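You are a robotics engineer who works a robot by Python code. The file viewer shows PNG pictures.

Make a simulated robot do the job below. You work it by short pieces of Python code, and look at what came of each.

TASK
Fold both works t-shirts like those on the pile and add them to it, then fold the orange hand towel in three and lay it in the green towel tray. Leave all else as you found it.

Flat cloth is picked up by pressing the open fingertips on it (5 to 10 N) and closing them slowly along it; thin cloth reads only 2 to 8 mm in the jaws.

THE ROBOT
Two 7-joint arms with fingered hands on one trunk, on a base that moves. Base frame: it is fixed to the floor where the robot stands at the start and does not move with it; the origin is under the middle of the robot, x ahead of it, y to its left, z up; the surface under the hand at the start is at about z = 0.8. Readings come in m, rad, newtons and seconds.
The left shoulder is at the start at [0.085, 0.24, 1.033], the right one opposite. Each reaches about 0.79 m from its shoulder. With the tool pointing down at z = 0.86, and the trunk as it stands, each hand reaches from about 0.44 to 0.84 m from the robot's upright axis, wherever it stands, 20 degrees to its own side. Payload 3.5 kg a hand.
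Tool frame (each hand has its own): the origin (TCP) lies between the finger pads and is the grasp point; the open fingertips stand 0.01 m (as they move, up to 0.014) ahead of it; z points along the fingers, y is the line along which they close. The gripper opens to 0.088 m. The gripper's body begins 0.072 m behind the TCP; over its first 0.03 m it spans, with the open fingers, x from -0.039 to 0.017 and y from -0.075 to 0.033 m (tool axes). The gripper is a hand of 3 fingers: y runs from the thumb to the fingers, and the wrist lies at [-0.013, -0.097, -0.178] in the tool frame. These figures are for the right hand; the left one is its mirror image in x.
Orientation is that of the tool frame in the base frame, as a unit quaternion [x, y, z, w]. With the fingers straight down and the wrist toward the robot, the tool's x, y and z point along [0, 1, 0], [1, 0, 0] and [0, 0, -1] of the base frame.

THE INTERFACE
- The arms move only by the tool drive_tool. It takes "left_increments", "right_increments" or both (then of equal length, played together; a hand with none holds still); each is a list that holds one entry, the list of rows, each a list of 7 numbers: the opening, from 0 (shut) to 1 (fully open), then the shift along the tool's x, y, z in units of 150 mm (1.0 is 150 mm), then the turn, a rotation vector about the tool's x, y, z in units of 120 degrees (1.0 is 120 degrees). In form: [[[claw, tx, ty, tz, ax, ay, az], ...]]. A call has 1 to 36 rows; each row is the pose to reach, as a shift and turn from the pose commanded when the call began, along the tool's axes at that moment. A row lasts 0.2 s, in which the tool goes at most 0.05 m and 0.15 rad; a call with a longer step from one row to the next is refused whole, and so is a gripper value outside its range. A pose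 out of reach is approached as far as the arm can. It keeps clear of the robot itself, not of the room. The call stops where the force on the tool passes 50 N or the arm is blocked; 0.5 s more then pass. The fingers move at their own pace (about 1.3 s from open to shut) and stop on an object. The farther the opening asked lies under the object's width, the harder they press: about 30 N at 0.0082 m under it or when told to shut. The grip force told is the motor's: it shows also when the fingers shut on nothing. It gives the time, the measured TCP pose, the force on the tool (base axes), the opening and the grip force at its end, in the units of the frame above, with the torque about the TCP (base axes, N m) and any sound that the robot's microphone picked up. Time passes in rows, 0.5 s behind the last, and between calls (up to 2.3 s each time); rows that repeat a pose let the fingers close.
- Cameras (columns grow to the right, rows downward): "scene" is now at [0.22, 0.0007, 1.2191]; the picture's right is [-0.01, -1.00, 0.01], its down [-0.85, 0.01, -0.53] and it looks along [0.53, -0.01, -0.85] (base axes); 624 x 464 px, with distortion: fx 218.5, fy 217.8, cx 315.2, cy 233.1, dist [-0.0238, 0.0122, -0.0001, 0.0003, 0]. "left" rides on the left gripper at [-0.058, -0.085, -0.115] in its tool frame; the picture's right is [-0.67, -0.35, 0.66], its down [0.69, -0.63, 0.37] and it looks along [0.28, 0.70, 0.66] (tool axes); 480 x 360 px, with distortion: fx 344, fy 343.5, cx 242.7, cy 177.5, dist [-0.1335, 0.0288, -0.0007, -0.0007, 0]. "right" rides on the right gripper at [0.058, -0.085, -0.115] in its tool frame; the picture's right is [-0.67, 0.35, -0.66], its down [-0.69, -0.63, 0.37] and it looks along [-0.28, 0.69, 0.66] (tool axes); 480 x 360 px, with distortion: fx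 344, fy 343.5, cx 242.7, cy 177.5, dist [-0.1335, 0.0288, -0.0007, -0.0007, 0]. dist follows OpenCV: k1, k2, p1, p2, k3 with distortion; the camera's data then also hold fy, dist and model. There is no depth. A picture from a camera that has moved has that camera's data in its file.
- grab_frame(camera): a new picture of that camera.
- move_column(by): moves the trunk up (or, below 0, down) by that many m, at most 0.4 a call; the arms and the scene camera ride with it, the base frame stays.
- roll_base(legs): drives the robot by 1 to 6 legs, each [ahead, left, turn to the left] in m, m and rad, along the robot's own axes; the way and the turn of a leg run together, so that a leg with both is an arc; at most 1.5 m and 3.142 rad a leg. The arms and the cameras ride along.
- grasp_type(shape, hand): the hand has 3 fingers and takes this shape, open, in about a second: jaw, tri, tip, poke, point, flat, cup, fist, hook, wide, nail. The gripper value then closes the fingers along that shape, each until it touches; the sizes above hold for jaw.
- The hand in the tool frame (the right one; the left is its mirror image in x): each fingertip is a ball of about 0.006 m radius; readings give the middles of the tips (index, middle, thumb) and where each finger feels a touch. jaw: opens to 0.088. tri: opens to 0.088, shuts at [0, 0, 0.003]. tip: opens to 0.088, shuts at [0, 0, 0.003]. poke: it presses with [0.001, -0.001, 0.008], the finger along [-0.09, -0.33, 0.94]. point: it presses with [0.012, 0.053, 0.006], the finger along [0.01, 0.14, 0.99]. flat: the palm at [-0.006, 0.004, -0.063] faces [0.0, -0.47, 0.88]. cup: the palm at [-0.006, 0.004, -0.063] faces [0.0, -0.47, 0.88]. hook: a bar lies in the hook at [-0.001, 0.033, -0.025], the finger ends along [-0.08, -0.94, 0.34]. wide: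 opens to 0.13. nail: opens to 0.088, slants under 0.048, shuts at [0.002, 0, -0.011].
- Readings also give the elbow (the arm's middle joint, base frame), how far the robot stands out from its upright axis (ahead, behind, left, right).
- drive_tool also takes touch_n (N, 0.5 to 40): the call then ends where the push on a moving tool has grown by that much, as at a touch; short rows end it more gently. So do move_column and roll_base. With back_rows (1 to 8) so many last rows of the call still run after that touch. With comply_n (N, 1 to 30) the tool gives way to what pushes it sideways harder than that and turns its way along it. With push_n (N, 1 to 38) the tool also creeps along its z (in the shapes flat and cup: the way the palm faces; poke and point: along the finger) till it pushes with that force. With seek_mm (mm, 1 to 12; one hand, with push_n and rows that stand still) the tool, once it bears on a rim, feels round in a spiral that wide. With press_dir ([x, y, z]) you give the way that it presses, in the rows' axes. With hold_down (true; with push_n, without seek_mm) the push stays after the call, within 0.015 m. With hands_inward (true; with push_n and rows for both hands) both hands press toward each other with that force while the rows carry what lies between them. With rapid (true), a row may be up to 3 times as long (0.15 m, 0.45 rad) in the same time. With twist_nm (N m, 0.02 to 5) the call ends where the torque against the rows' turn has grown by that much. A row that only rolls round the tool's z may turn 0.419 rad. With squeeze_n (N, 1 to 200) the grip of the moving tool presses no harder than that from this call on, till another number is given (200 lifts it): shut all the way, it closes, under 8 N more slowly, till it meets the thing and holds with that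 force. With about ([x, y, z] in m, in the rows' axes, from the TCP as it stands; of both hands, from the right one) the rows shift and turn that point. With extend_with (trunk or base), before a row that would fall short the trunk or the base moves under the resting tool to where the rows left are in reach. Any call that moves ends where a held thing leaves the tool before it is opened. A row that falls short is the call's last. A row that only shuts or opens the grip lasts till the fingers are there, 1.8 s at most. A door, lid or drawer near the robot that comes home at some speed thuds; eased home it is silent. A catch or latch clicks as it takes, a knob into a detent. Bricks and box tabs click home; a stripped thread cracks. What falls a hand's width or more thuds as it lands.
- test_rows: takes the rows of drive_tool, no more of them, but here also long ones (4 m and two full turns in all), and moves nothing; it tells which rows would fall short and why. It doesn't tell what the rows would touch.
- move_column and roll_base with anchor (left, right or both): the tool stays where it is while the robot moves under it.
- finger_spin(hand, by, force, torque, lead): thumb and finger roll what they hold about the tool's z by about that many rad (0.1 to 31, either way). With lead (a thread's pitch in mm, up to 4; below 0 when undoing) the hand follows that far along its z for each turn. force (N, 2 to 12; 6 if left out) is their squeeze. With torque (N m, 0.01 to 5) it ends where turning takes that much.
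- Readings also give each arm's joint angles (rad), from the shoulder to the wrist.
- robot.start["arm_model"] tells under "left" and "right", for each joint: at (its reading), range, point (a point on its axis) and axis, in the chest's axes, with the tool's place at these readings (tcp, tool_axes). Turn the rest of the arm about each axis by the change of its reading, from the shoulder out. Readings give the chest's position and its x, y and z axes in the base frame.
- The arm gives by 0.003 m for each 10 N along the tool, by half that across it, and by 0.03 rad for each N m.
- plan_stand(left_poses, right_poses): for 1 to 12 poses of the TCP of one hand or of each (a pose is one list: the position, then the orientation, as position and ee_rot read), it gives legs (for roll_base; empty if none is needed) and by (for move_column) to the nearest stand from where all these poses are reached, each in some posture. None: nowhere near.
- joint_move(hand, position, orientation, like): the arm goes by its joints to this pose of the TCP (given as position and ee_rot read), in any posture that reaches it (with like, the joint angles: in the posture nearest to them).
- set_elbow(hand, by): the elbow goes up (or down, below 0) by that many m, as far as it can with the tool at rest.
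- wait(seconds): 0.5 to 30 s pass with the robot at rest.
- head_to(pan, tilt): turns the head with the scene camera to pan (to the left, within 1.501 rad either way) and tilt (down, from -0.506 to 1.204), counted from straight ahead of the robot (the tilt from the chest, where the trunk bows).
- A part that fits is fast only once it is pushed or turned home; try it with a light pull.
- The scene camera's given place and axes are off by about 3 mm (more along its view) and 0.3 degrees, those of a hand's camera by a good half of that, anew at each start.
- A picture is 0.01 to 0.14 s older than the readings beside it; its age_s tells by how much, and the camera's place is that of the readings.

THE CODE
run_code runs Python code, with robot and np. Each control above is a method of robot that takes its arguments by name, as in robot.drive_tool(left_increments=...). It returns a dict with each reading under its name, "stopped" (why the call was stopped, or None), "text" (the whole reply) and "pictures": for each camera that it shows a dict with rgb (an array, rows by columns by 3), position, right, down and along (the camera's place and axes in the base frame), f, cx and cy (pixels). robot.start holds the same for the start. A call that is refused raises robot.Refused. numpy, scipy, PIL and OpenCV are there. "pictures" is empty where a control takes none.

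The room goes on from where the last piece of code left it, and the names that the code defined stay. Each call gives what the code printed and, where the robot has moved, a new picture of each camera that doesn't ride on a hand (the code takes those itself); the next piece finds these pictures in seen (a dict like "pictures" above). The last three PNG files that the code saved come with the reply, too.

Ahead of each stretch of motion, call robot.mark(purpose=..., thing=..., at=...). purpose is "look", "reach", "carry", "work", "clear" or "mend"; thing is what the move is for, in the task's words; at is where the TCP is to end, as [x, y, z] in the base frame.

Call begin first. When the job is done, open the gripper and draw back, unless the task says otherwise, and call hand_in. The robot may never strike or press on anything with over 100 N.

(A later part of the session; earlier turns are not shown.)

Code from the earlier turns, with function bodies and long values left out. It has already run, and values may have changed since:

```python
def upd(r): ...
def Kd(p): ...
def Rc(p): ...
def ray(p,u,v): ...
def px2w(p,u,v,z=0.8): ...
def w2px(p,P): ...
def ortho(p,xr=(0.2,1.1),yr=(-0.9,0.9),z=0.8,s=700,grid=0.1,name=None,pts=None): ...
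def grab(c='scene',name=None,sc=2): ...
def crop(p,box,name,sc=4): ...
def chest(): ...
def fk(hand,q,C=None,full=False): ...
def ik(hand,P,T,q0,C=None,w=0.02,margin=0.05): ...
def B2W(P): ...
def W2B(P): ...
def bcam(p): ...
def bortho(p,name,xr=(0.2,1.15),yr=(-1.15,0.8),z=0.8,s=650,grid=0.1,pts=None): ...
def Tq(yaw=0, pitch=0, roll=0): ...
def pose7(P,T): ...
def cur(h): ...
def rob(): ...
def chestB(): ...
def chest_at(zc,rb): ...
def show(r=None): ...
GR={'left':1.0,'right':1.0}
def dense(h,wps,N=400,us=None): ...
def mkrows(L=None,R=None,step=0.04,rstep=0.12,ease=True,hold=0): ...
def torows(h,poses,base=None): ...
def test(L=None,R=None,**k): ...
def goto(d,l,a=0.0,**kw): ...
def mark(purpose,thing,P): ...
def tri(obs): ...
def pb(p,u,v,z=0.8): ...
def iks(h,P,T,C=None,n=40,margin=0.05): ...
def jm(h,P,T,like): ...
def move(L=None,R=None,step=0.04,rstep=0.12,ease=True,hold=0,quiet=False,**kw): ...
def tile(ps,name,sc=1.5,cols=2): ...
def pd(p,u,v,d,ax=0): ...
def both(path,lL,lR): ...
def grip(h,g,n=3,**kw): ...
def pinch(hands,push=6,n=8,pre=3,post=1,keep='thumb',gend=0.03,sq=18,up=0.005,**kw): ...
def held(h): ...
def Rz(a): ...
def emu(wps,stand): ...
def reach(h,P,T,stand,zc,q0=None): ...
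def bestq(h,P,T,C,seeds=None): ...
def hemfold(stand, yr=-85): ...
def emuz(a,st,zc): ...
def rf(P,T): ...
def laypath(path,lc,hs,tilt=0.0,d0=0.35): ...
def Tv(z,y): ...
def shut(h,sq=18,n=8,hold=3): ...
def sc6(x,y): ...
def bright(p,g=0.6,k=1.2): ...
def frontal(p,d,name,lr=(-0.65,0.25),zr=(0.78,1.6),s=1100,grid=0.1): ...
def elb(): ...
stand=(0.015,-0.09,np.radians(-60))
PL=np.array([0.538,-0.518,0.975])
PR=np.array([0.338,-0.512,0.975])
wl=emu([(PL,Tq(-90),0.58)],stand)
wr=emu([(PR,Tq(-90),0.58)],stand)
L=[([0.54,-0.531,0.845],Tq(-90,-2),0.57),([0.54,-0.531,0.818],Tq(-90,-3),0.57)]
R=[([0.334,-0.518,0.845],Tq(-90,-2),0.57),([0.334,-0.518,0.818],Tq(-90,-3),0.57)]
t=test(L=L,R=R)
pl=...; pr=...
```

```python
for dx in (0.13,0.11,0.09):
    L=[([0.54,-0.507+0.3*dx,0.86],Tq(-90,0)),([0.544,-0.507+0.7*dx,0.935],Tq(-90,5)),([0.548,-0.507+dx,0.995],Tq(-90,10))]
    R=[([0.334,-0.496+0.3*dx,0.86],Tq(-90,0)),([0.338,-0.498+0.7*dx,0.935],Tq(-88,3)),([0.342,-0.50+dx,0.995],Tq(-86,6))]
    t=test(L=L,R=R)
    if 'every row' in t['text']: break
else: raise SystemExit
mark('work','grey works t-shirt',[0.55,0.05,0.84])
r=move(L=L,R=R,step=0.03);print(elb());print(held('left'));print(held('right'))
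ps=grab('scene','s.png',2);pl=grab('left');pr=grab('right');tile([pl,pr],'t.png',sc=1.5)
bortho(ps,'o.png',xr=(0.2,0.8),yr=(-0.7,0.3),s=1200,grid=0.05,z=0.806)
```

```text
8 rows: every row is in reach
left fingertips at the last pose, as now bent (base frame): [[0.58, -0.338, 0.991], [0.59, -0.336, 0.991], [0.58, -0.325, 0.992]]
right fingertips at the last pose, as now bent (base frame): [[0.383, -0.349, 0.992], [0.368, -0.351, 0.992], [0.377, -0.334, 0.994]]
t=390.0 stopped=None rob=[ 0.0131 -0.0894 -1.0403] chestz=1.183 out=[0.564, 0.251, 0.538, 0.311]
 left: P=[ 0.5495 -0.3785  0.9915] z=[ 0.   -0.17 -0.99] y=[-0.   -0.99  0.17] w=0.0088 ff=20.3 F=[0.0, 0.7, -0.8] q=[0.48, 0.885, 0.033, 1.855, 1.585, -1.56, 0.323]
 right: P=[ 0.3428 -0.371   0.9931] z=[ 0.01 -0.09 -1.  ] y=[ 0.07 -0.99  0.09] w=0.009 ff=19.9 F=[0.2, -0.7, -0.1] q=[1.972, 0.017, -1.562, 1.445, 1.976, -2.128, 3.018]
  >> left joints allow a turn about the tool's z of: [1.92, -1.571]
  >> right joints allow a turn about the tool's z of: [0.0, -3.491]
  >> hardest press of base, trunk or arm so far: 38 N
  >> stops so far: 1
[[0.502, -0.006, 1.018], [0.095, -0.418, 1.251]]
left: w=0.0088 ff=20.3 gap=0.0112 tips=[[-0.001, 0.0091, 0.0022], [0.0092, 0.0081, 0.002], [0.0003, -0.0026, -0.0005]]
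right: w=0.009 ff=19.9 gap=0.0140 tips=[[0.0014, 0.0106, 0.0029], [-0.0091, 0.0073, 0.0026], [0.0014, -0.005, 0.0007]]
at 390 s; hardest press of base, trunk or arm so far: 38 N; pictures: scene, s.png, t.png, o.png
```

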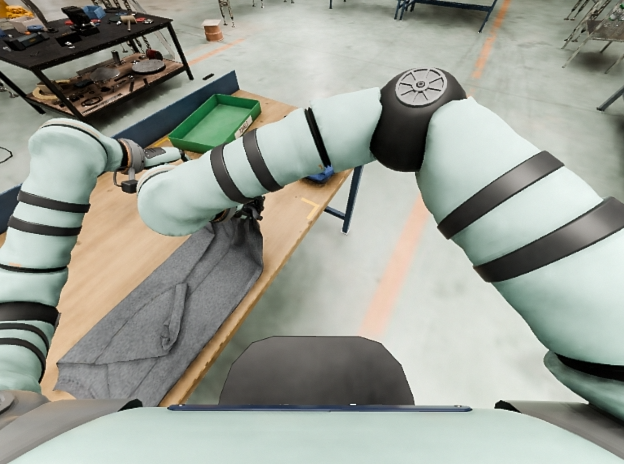

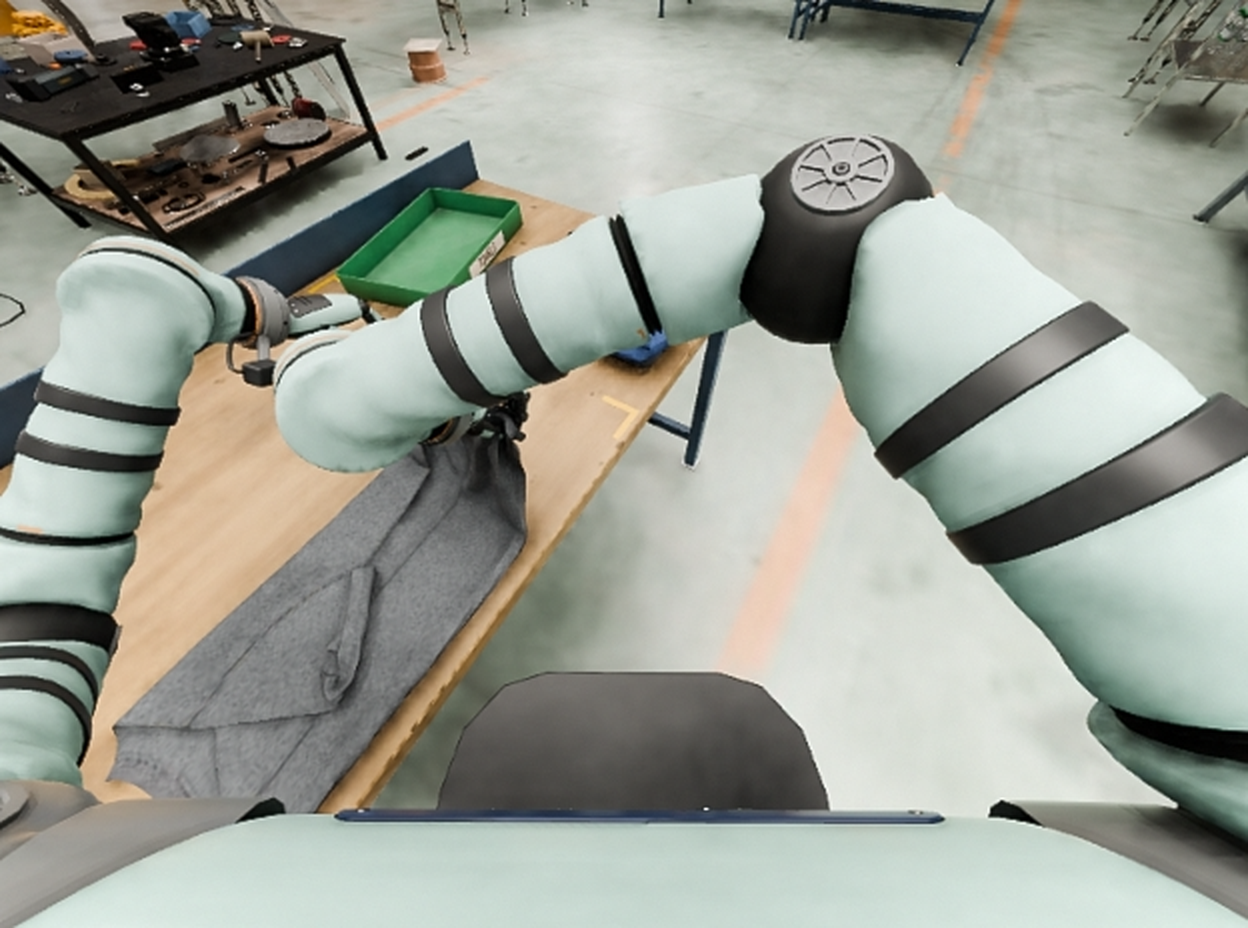

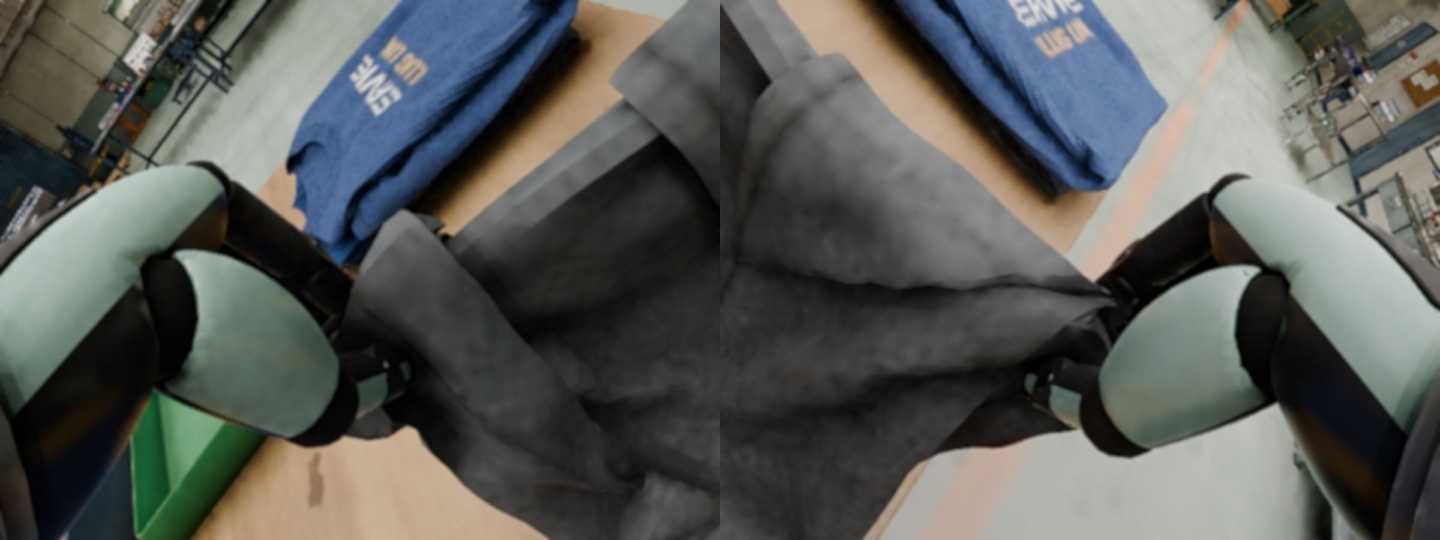

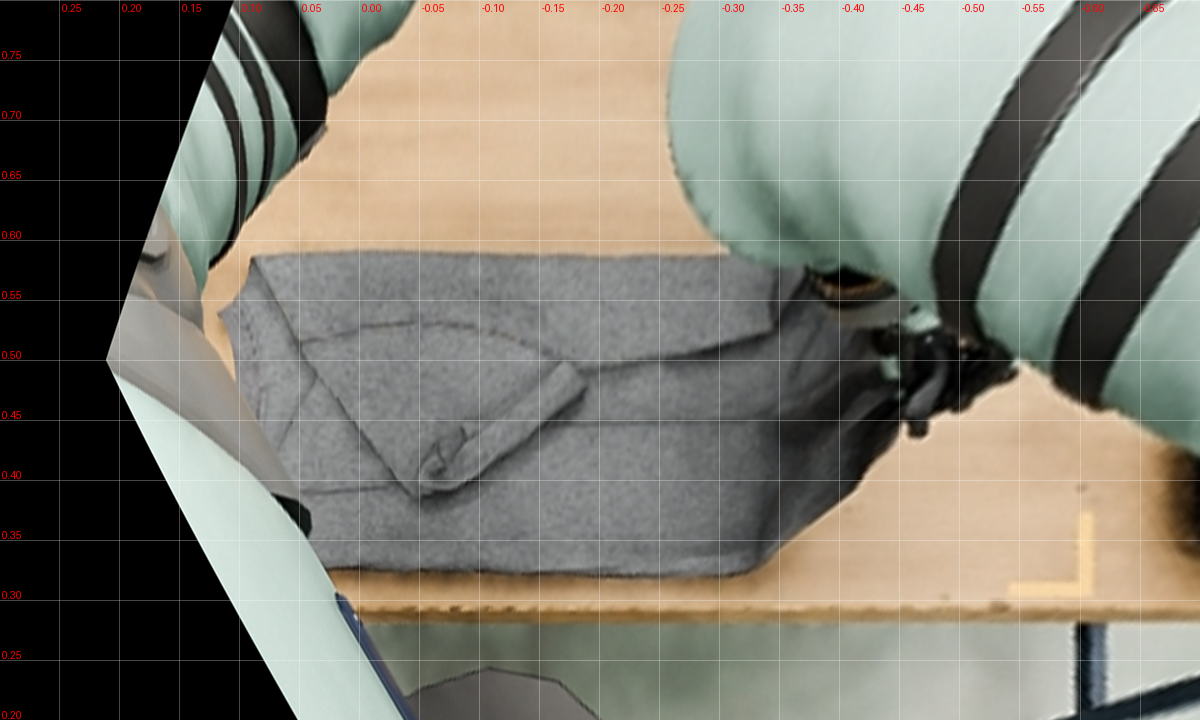

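```python
def lay_half(lend,l0):
    L=[([0.549,l0+0.5*(lend-l0),0.935],Tq(-90,6)),([0.55,l0+0.88*(lend-l0),0.872],Tq(-90,2)),([0.55,lend,0.842],Tq(-90,0))]
    R=[([0.343,l0+0.5*(lend-l0)+0.006,0.935],Tq(-82,3)),([0.344,l0+0.88*(lend-l0)+0.008,0.872],Tq(-79,0)),([0.344,lend+0.010,0.842],Tq(-78,-2))]
    return L,R
for sh in (0.31,0.33,0.35):
    st=(0.013,rob()[1]+sh,rob()[2])
    L,R=lay_half(0.025,-0.378+sh)
    L=L+[([0.55,0.10,0.83],Tq(-85,-8))];R=R+[([0.344,0.11,0.83],Tq(-70,-12))]
    print(sh);t=test(L=emu(L,st),R=emu(R,st))
```

```text
0.31
9 rows: right hand would fall short: row 7, 8, 9 (row 7: the arm would meet the robot's body; short by 0.032 m and 0.105 rad; no clear posture reaches the last pose from here; it does with the base 0.0 m ahead and 0.1 to the left; it does with the tool turned by [0.244, -0.087, -0.035] rad about the base axes; with extend_with the robot looks for a place from which the rows are in reach)
left fingertips at the last pose, as now bent (base frame): [[0.566, -0.169, 0.826], [0.576, -0.167, 0.826], [0.565, -0.158, 0.83]]
right fingertips at the last pose, as now bent (base frame): [[0.367, -0.178, 0.825], [0.357, -0.18, 0.827], [0.36, -0.165, 0.831]]
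0.33
9 rows: right hand would fall short: row 8, 9 (row 8: the arm would meet the robot's body; short by 0.012 m and 0.035 rad; no clear posture reaches the last pose from here; it does with the base 0.071 m ahead and 0.071 to the left; it does with the tool turned by [0.244, 0.105, 0.0] rad about the base axes; with extend_with the robot looks for a place from which the rows are in reach)
left fingertips at the last pose, as now bent (base frame): [[0.568, -0.189, 0.826], [0.578, -0.187, 0.826], [0.567, -0.178, 0.83]]
right fingertips at the last pose, as now bent (base frame): [[0.369, -0.198, 0.825], [0.358, -0.2, 0.827], [0.362, -0.184, 0.831]]
0.35
9 rows: every row is in reach
left fingertips at the last pose, as now bent (base frame): [[0.57, -0.209, 0.826], [0.58, -0.207, 0.826], [0.569, -0.198, 0.83]]
right fingertips at the last pose, as now bent (base frame): [[0.37, -0.218, 0.825], [0.36, -0.22, 0.827], [0.364, -0.204, 0.831]]
at 390 s; hardest press of base, trunk or arm so far: 38 N; pictures: scene
```

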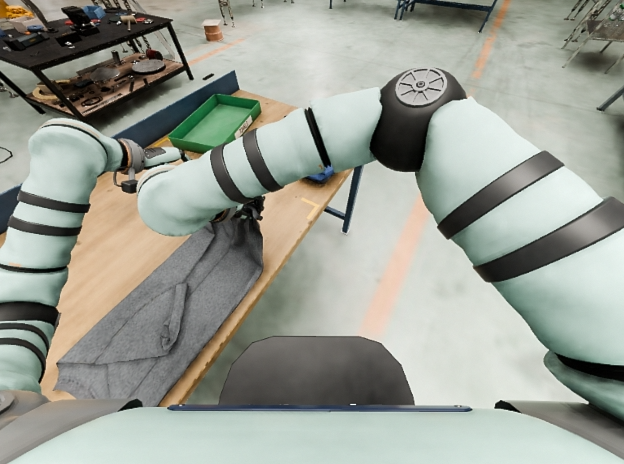

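```python
mark('work','grey works t-shirt',[0.55,0.025,0.842])
r=goto(0.013,rob()[1]+0.31,rob()[2]);show(r)
ps=grab('scene','s.png',2)
bortho(ps,'o.png',xr=(0.2,0.8),yr=(-0.5,0.3),s=1400,grid=0.05,z=0.806)
l0=cur('left')[0][1]
L,R=lay_half(0.022,l0)
t=test(L=L,R=R)
```

```text
t=392.9 stopped=None rob=[ 0.0081  0.2209 -1.0413] chestz=1.183 out=[0.562, 0.252, 0.539, 0.31]
 left: P=[ 0.5496 -0.0641  0.9916] z=[ 0.   -0.17 -0.99] y=[-0.   -0.99  0.17] w=0.0088 ff=20.0 F=[-0.8, -0.1, 0.6] q=[0.476, 0.887, 0.033, 1.859, 1.585, -1.56, 0.325]
 right: P=[ 0.343  -0.0588  0.9936] z=[ 0.01 -0.1  -1.  ] y=[ 0.07 -0.99  0.1 ] w=0.009 ff=19.7 F=[-0.3, -0.5, -0.1] q=[1.974, 0.017, -1.564, 1.447, 1.972, -2.128, 3.021]
  >> hardest press of base, trunk or arm so far: 38 N
  >> stops so far: 1
7 rows: every row is in reach
left fingertips at the last pose, as now bent (base frame): [[0.546, 0.059, 0.84], [0.556, 0.061, 0.84], [0.546, 0.071, 0.842]]
right fingertips at the last pose, as now bent (base frame): [[0.345, 0.052, 0.838], [0.335, 0.052, 0.839], [0.34, 0.067, 0.842]]
at 393 s; hardest press of base, trunk or arm so far: 38 N; pictures: scene, s.png, o.png
```

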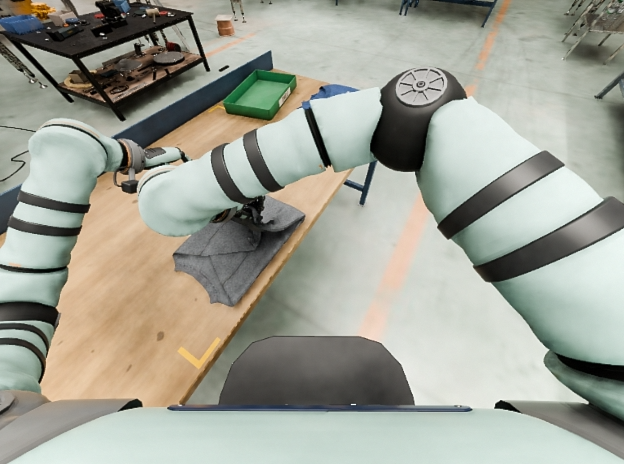

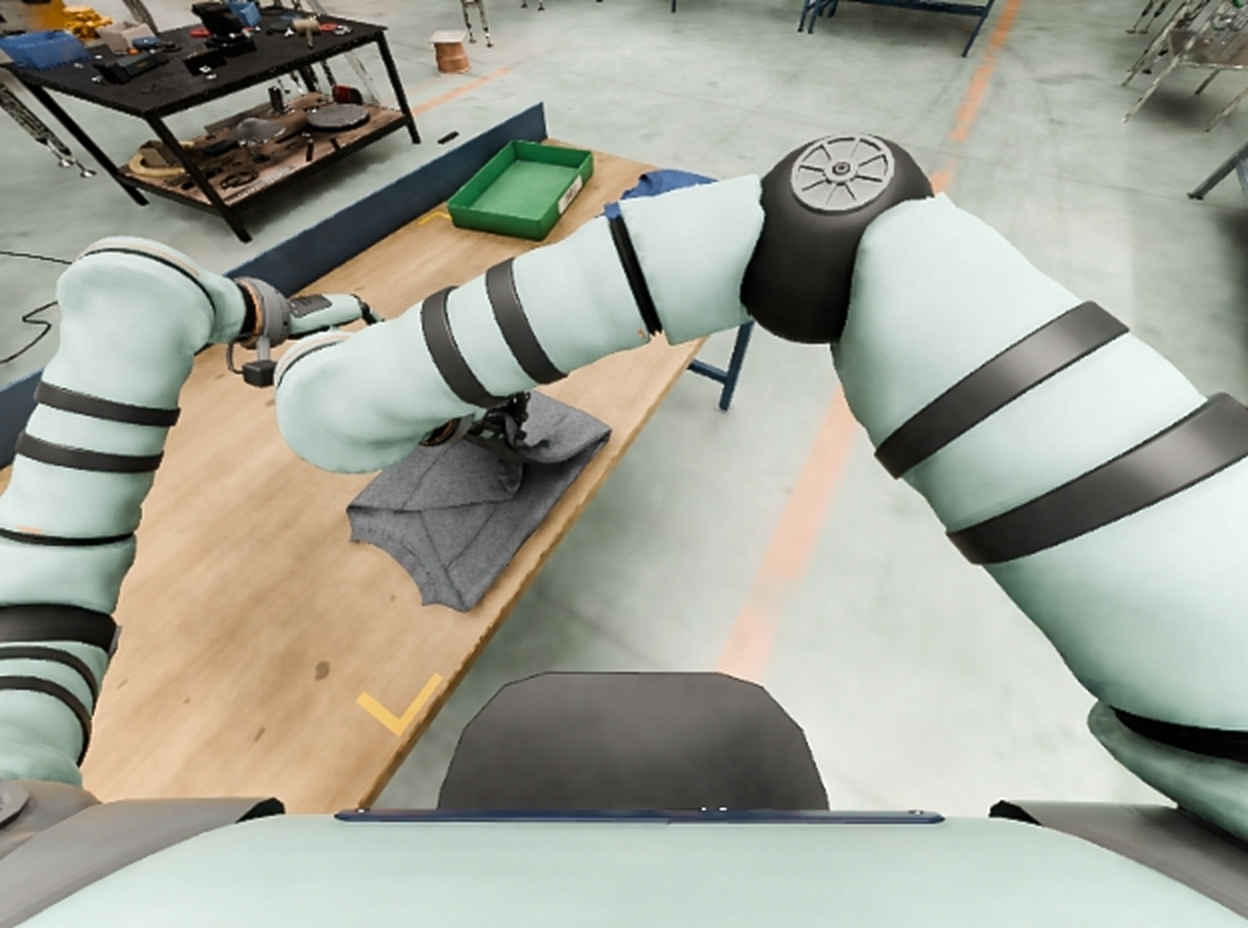

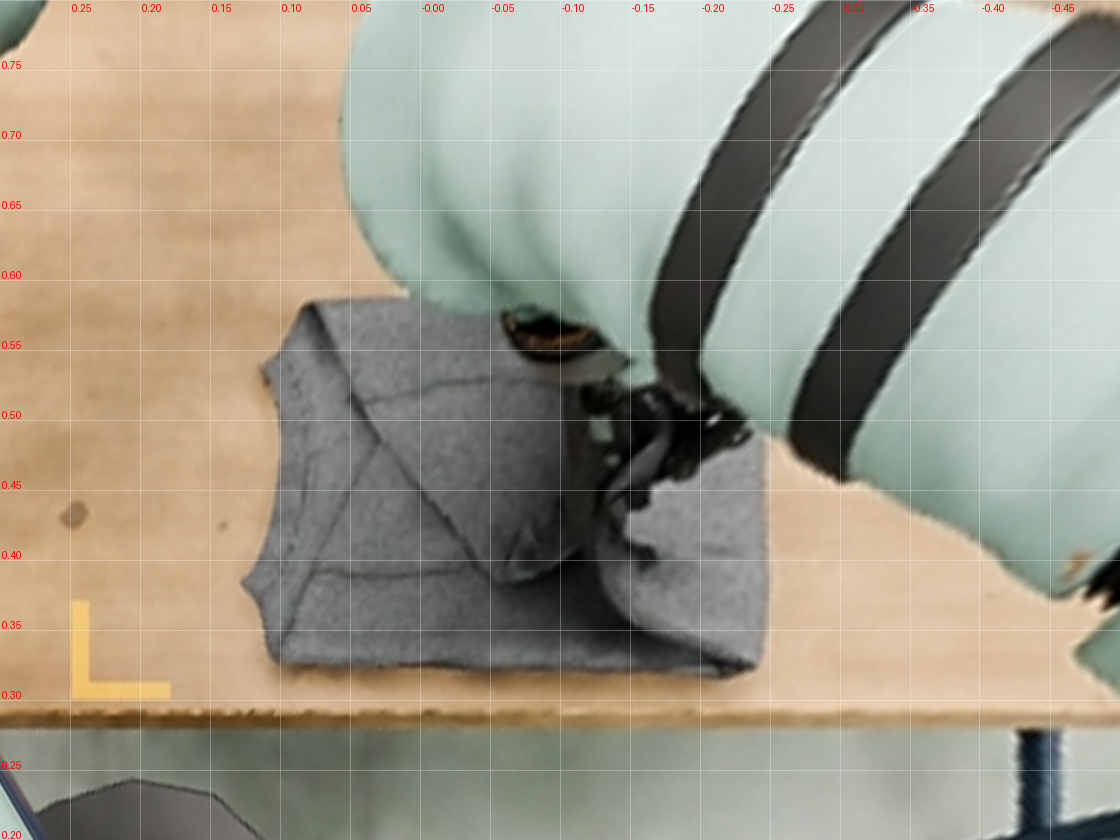

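```python
L,R=lay_half(0.028,l0)
t=test(L=L,R=R)
if 'every row' in t['text']:
    r=move(L=L,R=R,step=0.025);print(elb());print(held('left'));print(held('right'))
ps=grab('scene','s.png',2);pl=grab('left');pr=grab('right');tile([pl,pr],'t.png',sc=1.5)
bortho(ps,'o.png',xr=(0.2,0.8),yr=(-0.5,0.3),s=1400,grid=0.05,z=0.815)
```

```text
7 rows: right hand would fall short: row 7 (row 7: the arm would meet the robot's body; short by 0.01 m and 0.017 rad; the last pose is in reach with the trunk moved by -0.1 m; with extend_with the robot looks for a place from which the rows are in reach)
left fingertips at the last pose, as now bent (base frame): [[0.545, 0.065, 0.84], [0.555, 0.067, 0.84], [0.545, 0.077, 0.842]]
right fingertips at the last pose, as now bent (base frame): [[0.345, 0.058, 0.838], [0.334, 0.058, 0.839], [0.34, 0.073, 0.842]]
at 393 s; hardest press of base, trunk or arm so far: 38 N; pictures: scene, s.png, t.png, o.png
```

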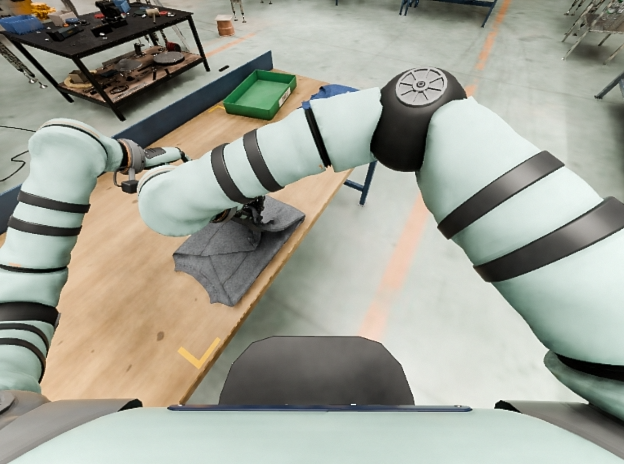

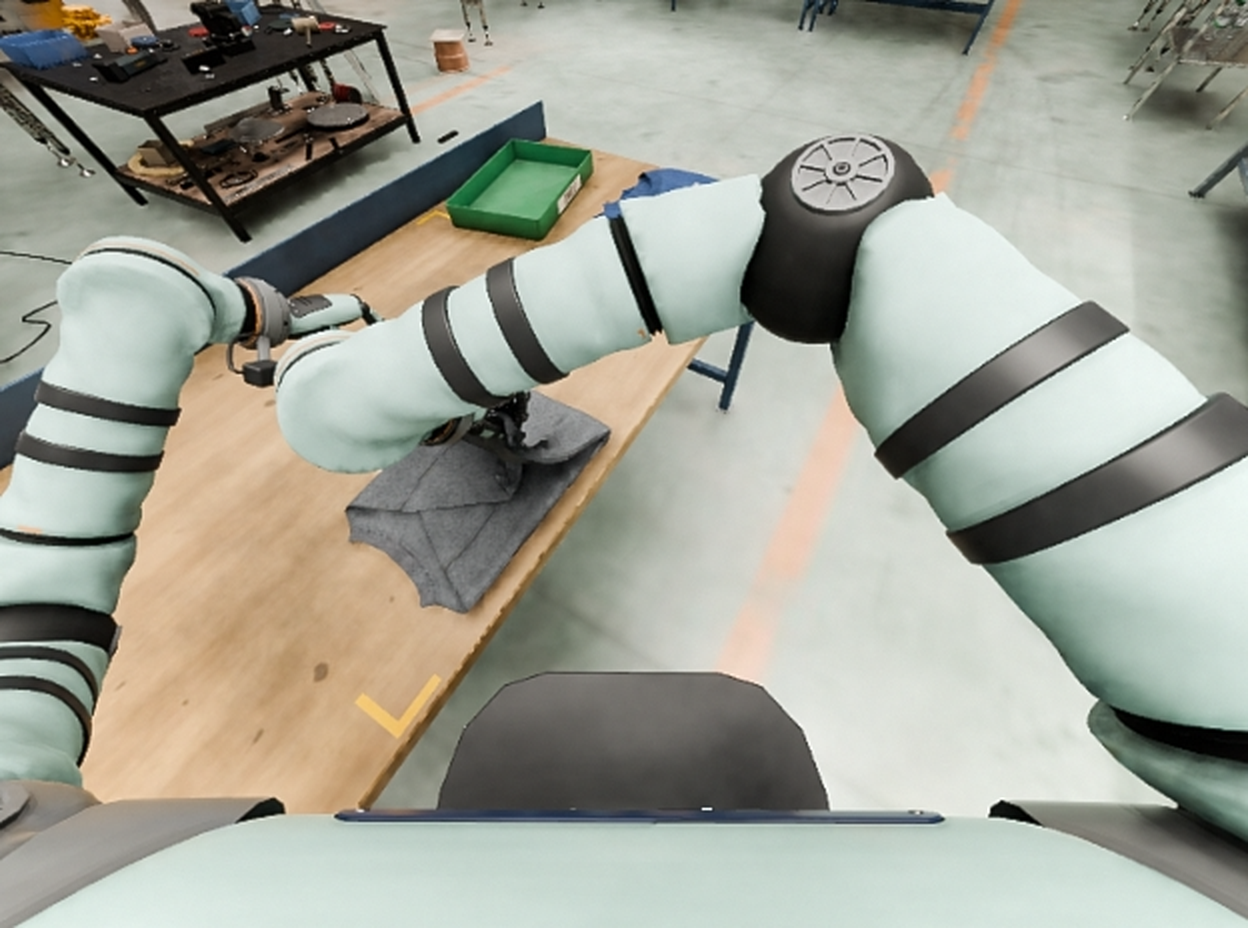

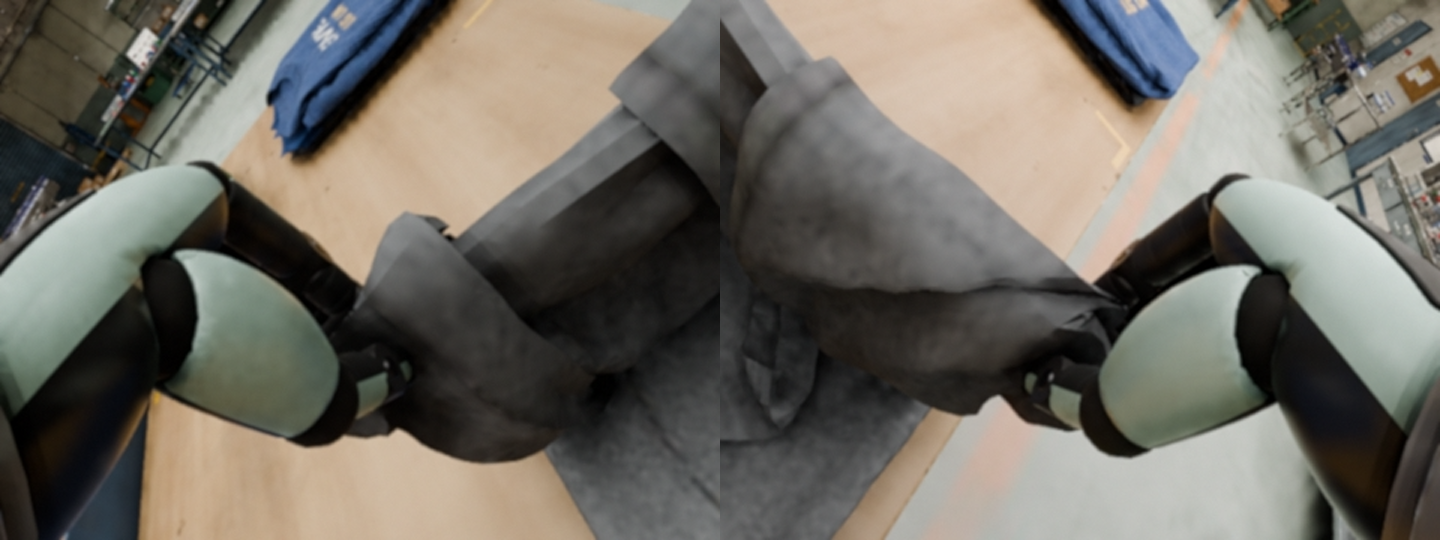

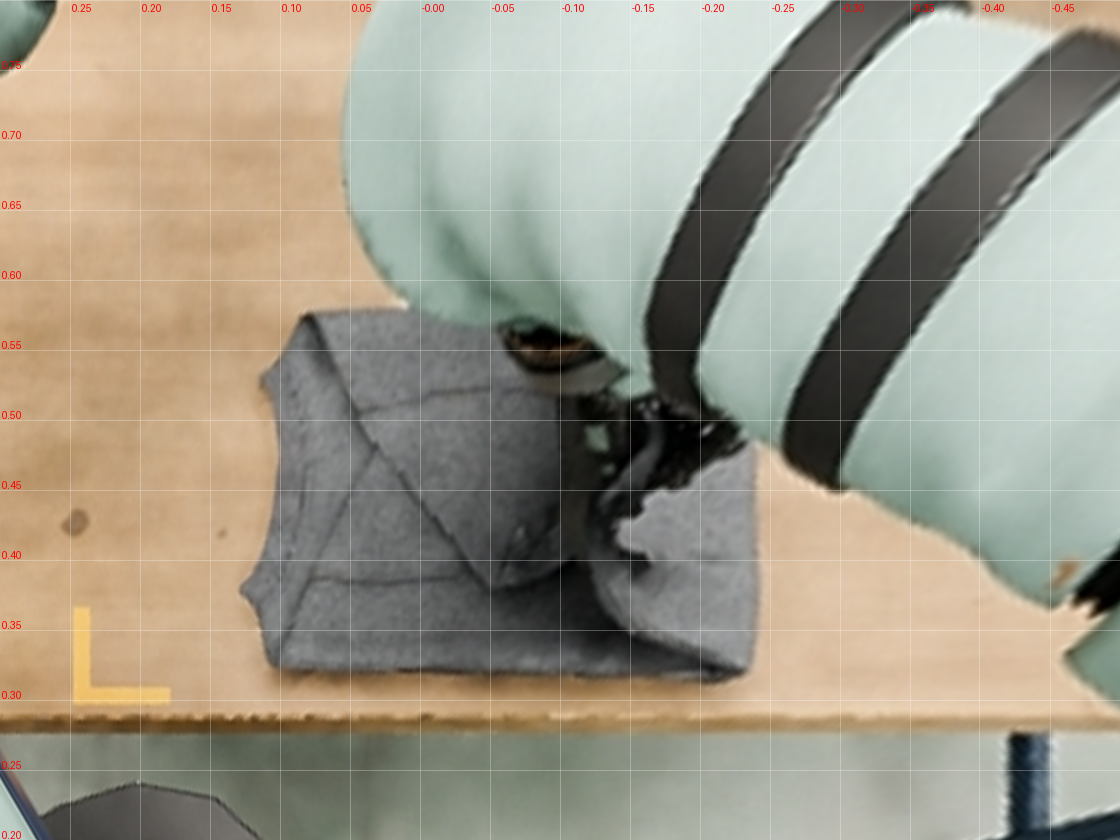

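```python
L,R=lay_half(0.026,l0)
R[1]=(R[1][0],Tq(-77,-4));R[2]=(R[2][0],Tq(-74,-8))
t=test(L=L,R=R)
if 'every row' in t['text']:
    r=move(L=L,R=R,step=0.025);print(elb());print(held('left'));print(held('right'))
    ps=grab('scene','s.png',2);pl=grab('left');pr=grab('right');tile([pl,pr],'t.png',sc=1.5)
    bortho(ps,'o.png',xr=(0.2,0.8),yr=(-0.5,0.3),s=1400,grid=0.05,z=0.815)
```

```text
7 rows: every row is in reach
left fingertips at the last pose, as now bent (base frame): [[0.546, 0.063, 0.84], [0.556, 0.065, 0.84], [0.546, 0.075, 0.842]]
right fingertips at the last pose, as now bent (base frame): [[0.345, 0.057, 0.837], [0.335, 0.056, 0.839], [0.34, 0.071, 0.842]]
t=395.8 stopped=None rob=[ 0.0081  0.2208 -1.0413] chestz=1.184 out=[0.49, 0.252, 0.525, 0.316]
 left: P=[0.5516 0.0227 0.8422] z=[-0.  0. -1.] y=[-0. -1. -0.] w=0.0087 ff=20.1 F=[-1.2, 0.1, -0.5] q=[0.131, 0.785, 0.065, 1.836, 1.443, -1.442, 0.054]
 right: P=[0.3447 0.0348 0.8416] z=[-0.04  0.13 -0.99] y=[ 0.27 -0.95 -0.14] w=0.0086 ff=20.1 F=[0.2, -0.3, 0.4] q=[1.6, -0.201, -1.628, 1.316, 1.593, -1.855, 2.786]
  >> left joints allow a turn about the tool's z of: [4.189, -1.222]
  >> right joints allow a turn about the tool's z of: [0.0, -1.571]
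  >> hardest press of base, trunk or arm so far: 38 N
  >> stops so far: 1
[[0.443, 0.378, 0.971], [0.105, -0.077, 1.129]]
left: w=0.0087 ff=20.1 gap=0.0112 tips=[[-0.001, 0.0091, 0.0022], [0.0092, 0.0081, 0.002], [0.0003, -0.0026, -0.0005]]
right: w=0.0086 ff=20.1 gap=0.0131 tips=[[0.003, 0.0102, 0.0027], [-0.0091, 0.0073, 0.0026], [0.0032, -0.0043, 0.0005]]
at 397 s; hardest press of base, trunk or arm so far: 38 N; pictures: scene, s.png, t.png, o.png
```

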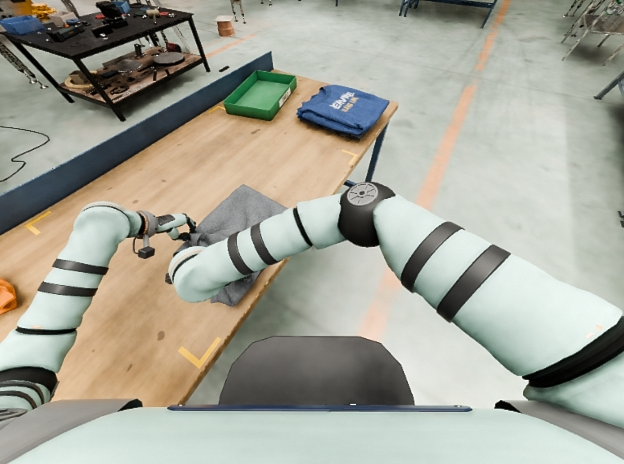

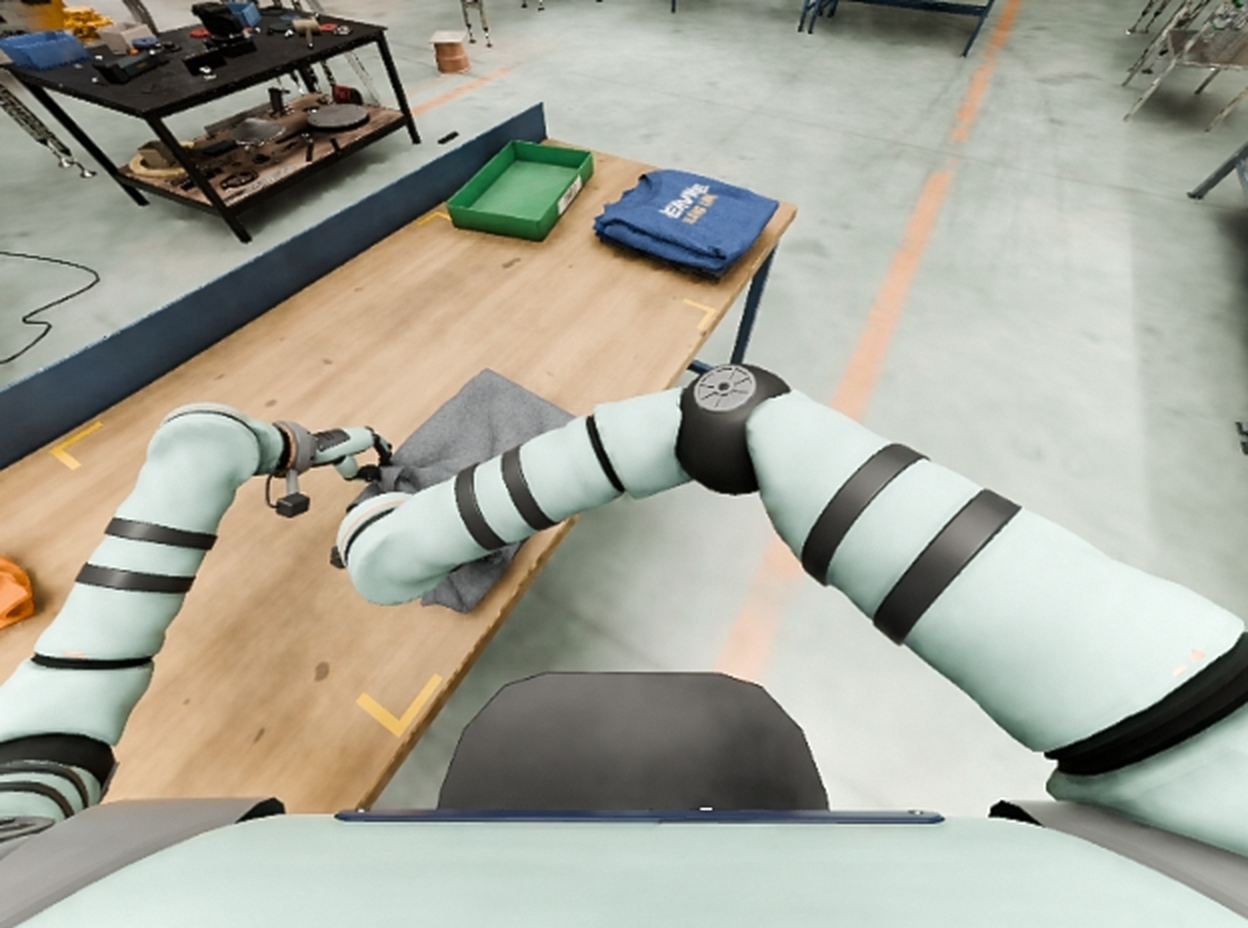

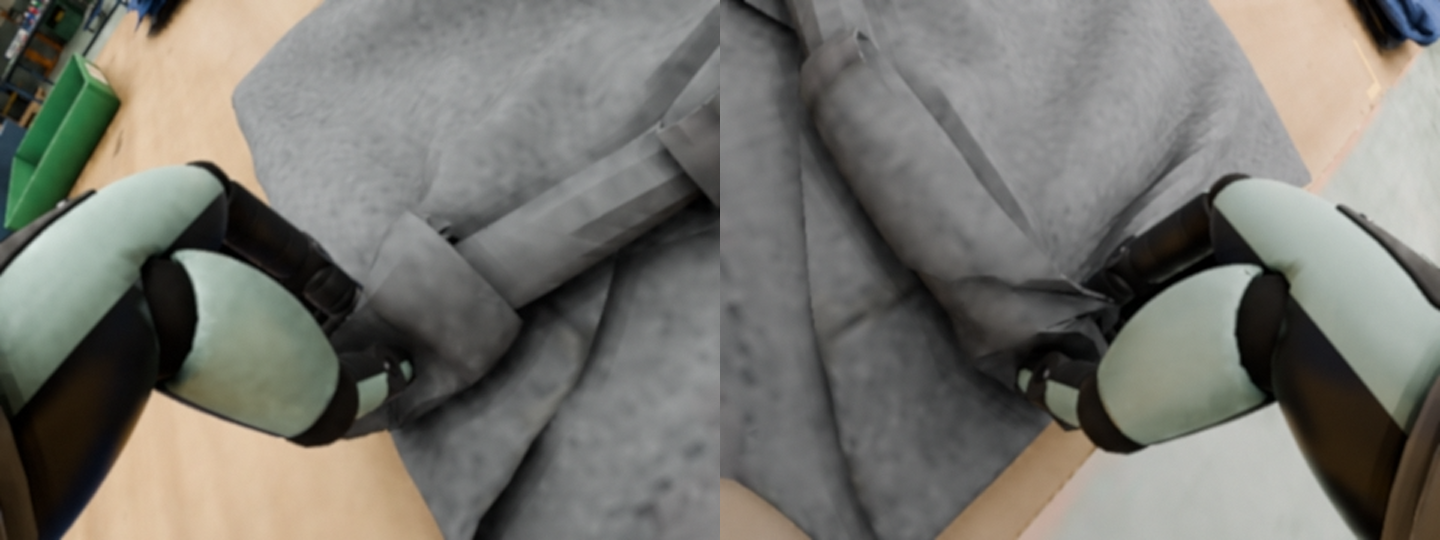

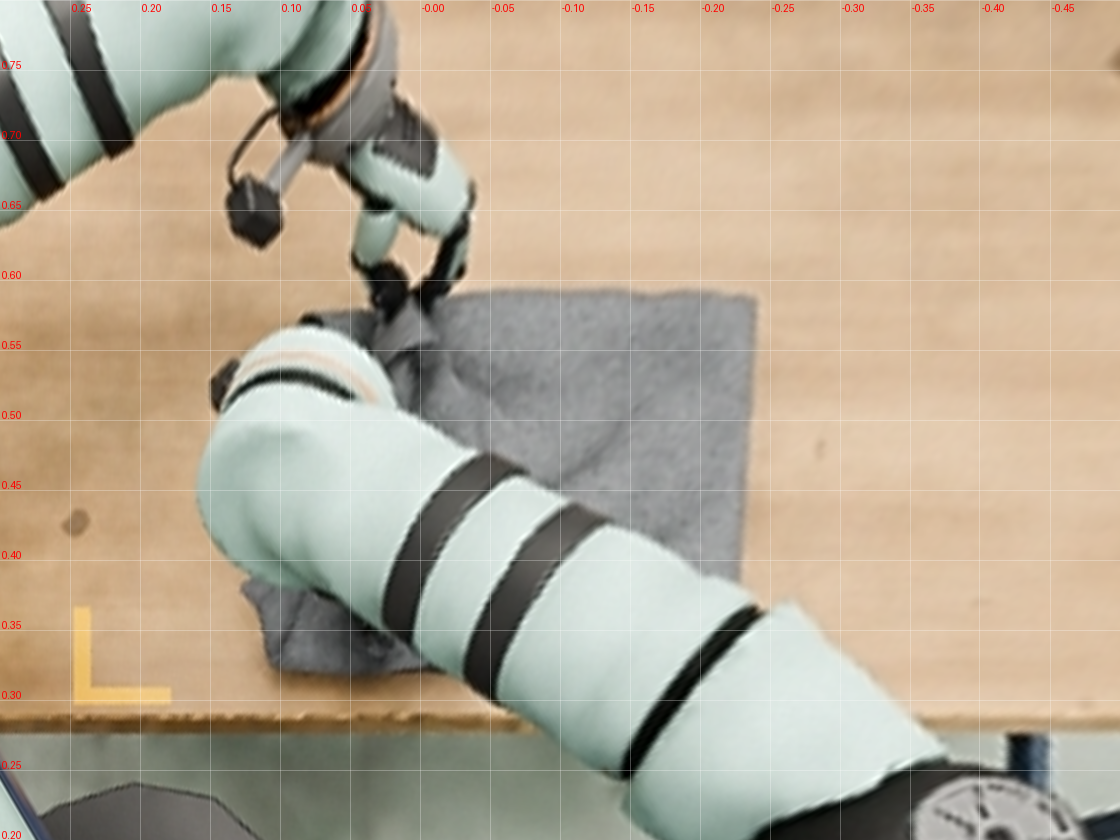

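```python
print(cur('left')[0],cur('right')[0],rob(),GR)
L=[([0.547,0.022,0.834],Tq(-90,-4),0.3),([0.546,0.022,0.830],Tq(-90,-6),0.34)]
R=[([0.343,0.032,0.834],Tq(-75,-9),0.3),([0.343,0.030,0.830],Tq(-76,-9),0.34)]
t=test(L=L,R=R)
if 'every row' in t['text']:
    mark('work','grey works t-shirt',[0.546,0.11,0.83])
    r=move(L=L,R=R,step=0.004,hold=1)
    if not r['bad']:
        r=goto(rob()[0],rob()[1]+0.09,rob()[2]);show(r)
    ps=grab('scene','s.png',2);pl=grab('left');pr=grab('right');tile([pl,pr],'t.png',sc=1.5)
```

```text
[0.5516 0.0227 0.8422] [0.3447 0.0348 0.8416] [ 0.0081  0.2208 -1.0413] {'left': 0.0, 'right': 0.0}
4 rows: every row is in reach
left fingertips at the last pose, as now bent (base frame): [[0.54, 0.062, 0.826], [0.55, 0.064, 0.827], [0.54, 0.074, 0.83]]
right fingertips at the last pose, as now bent (base frame): [[0.345, 0.052, 0.825], [0.333, 0.051, 0.827], [0.34, 0.067, 0.83]]
t=398.9 stopped=None rob=[ 0.0081  0.2208 -1.0413] chestz=1.183 out=[0.497, 0.252, 0.529, 0.316]
 left: P=[0.545  0.0236 0.8289] z=[ 0.    0.1  -0.99] y=[-0.   -0.99 -0.1 ] w=0.0295 ff=0.0 F=[-0.3, -0.1, 0.3] q=[0.182, 0.806, -0.016, 1.82, 1.421, -1.522, 0.154]
 right: P=[0.342  0.0304 0.8292] z=[-0.04  0.15 -0.99] y=[ 0.24 -0.96 -0.15] w=0.0295 ff=0.1 F=[-1.2, 0.4, -0.1] q=[1.552, -0.195, -1.62, 1.299, 1.567, -1.866, 2.793]
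  >> left joints allow a turn about the tool's z of: [4.189, -1.222]
  >> right joints allow a turn about the tool's z of: [0.175, -1.571]
  >> hardest press of base, trunk or arm so far: 38 N
  >> stops so far: 1
t=400.6 stopped=None rob=[ 0.0146  0.3107 -1.0433] chestz=1.181 out=[0.498, 0.248, 0.529, 0.316]
 left: P=[0.5453 0.1136 0.8294] z=[ 0.    0.1  -0.99] y=[-0.   -0.99 -0.1 ] w=0.0301 ff=0.0 F=[-0.8, 0.4, -1.6] q=[0.185, 0.805, -0.017, 1.817, 1.421, -1.522, 0.154]
 right: P=[0.3426 0.1187 0.8304] z=[-0.04  0.15 -0.99] y=[ 0.24 -0.96 -0.15] w=0.0296 ff=0.1 F=[-0.4, 0.1, -0.6] q=[1.552, -0.194, -1.62, 1.299, 1.567, -1.864, 2.791]
  >> hardest press of base, trunk or arm so far: 38 N
  >> stops so far: 1
at 401 s; hardest press of base, trunk or arm so far: 38 N; pictures: scene, s.png, t.png
```

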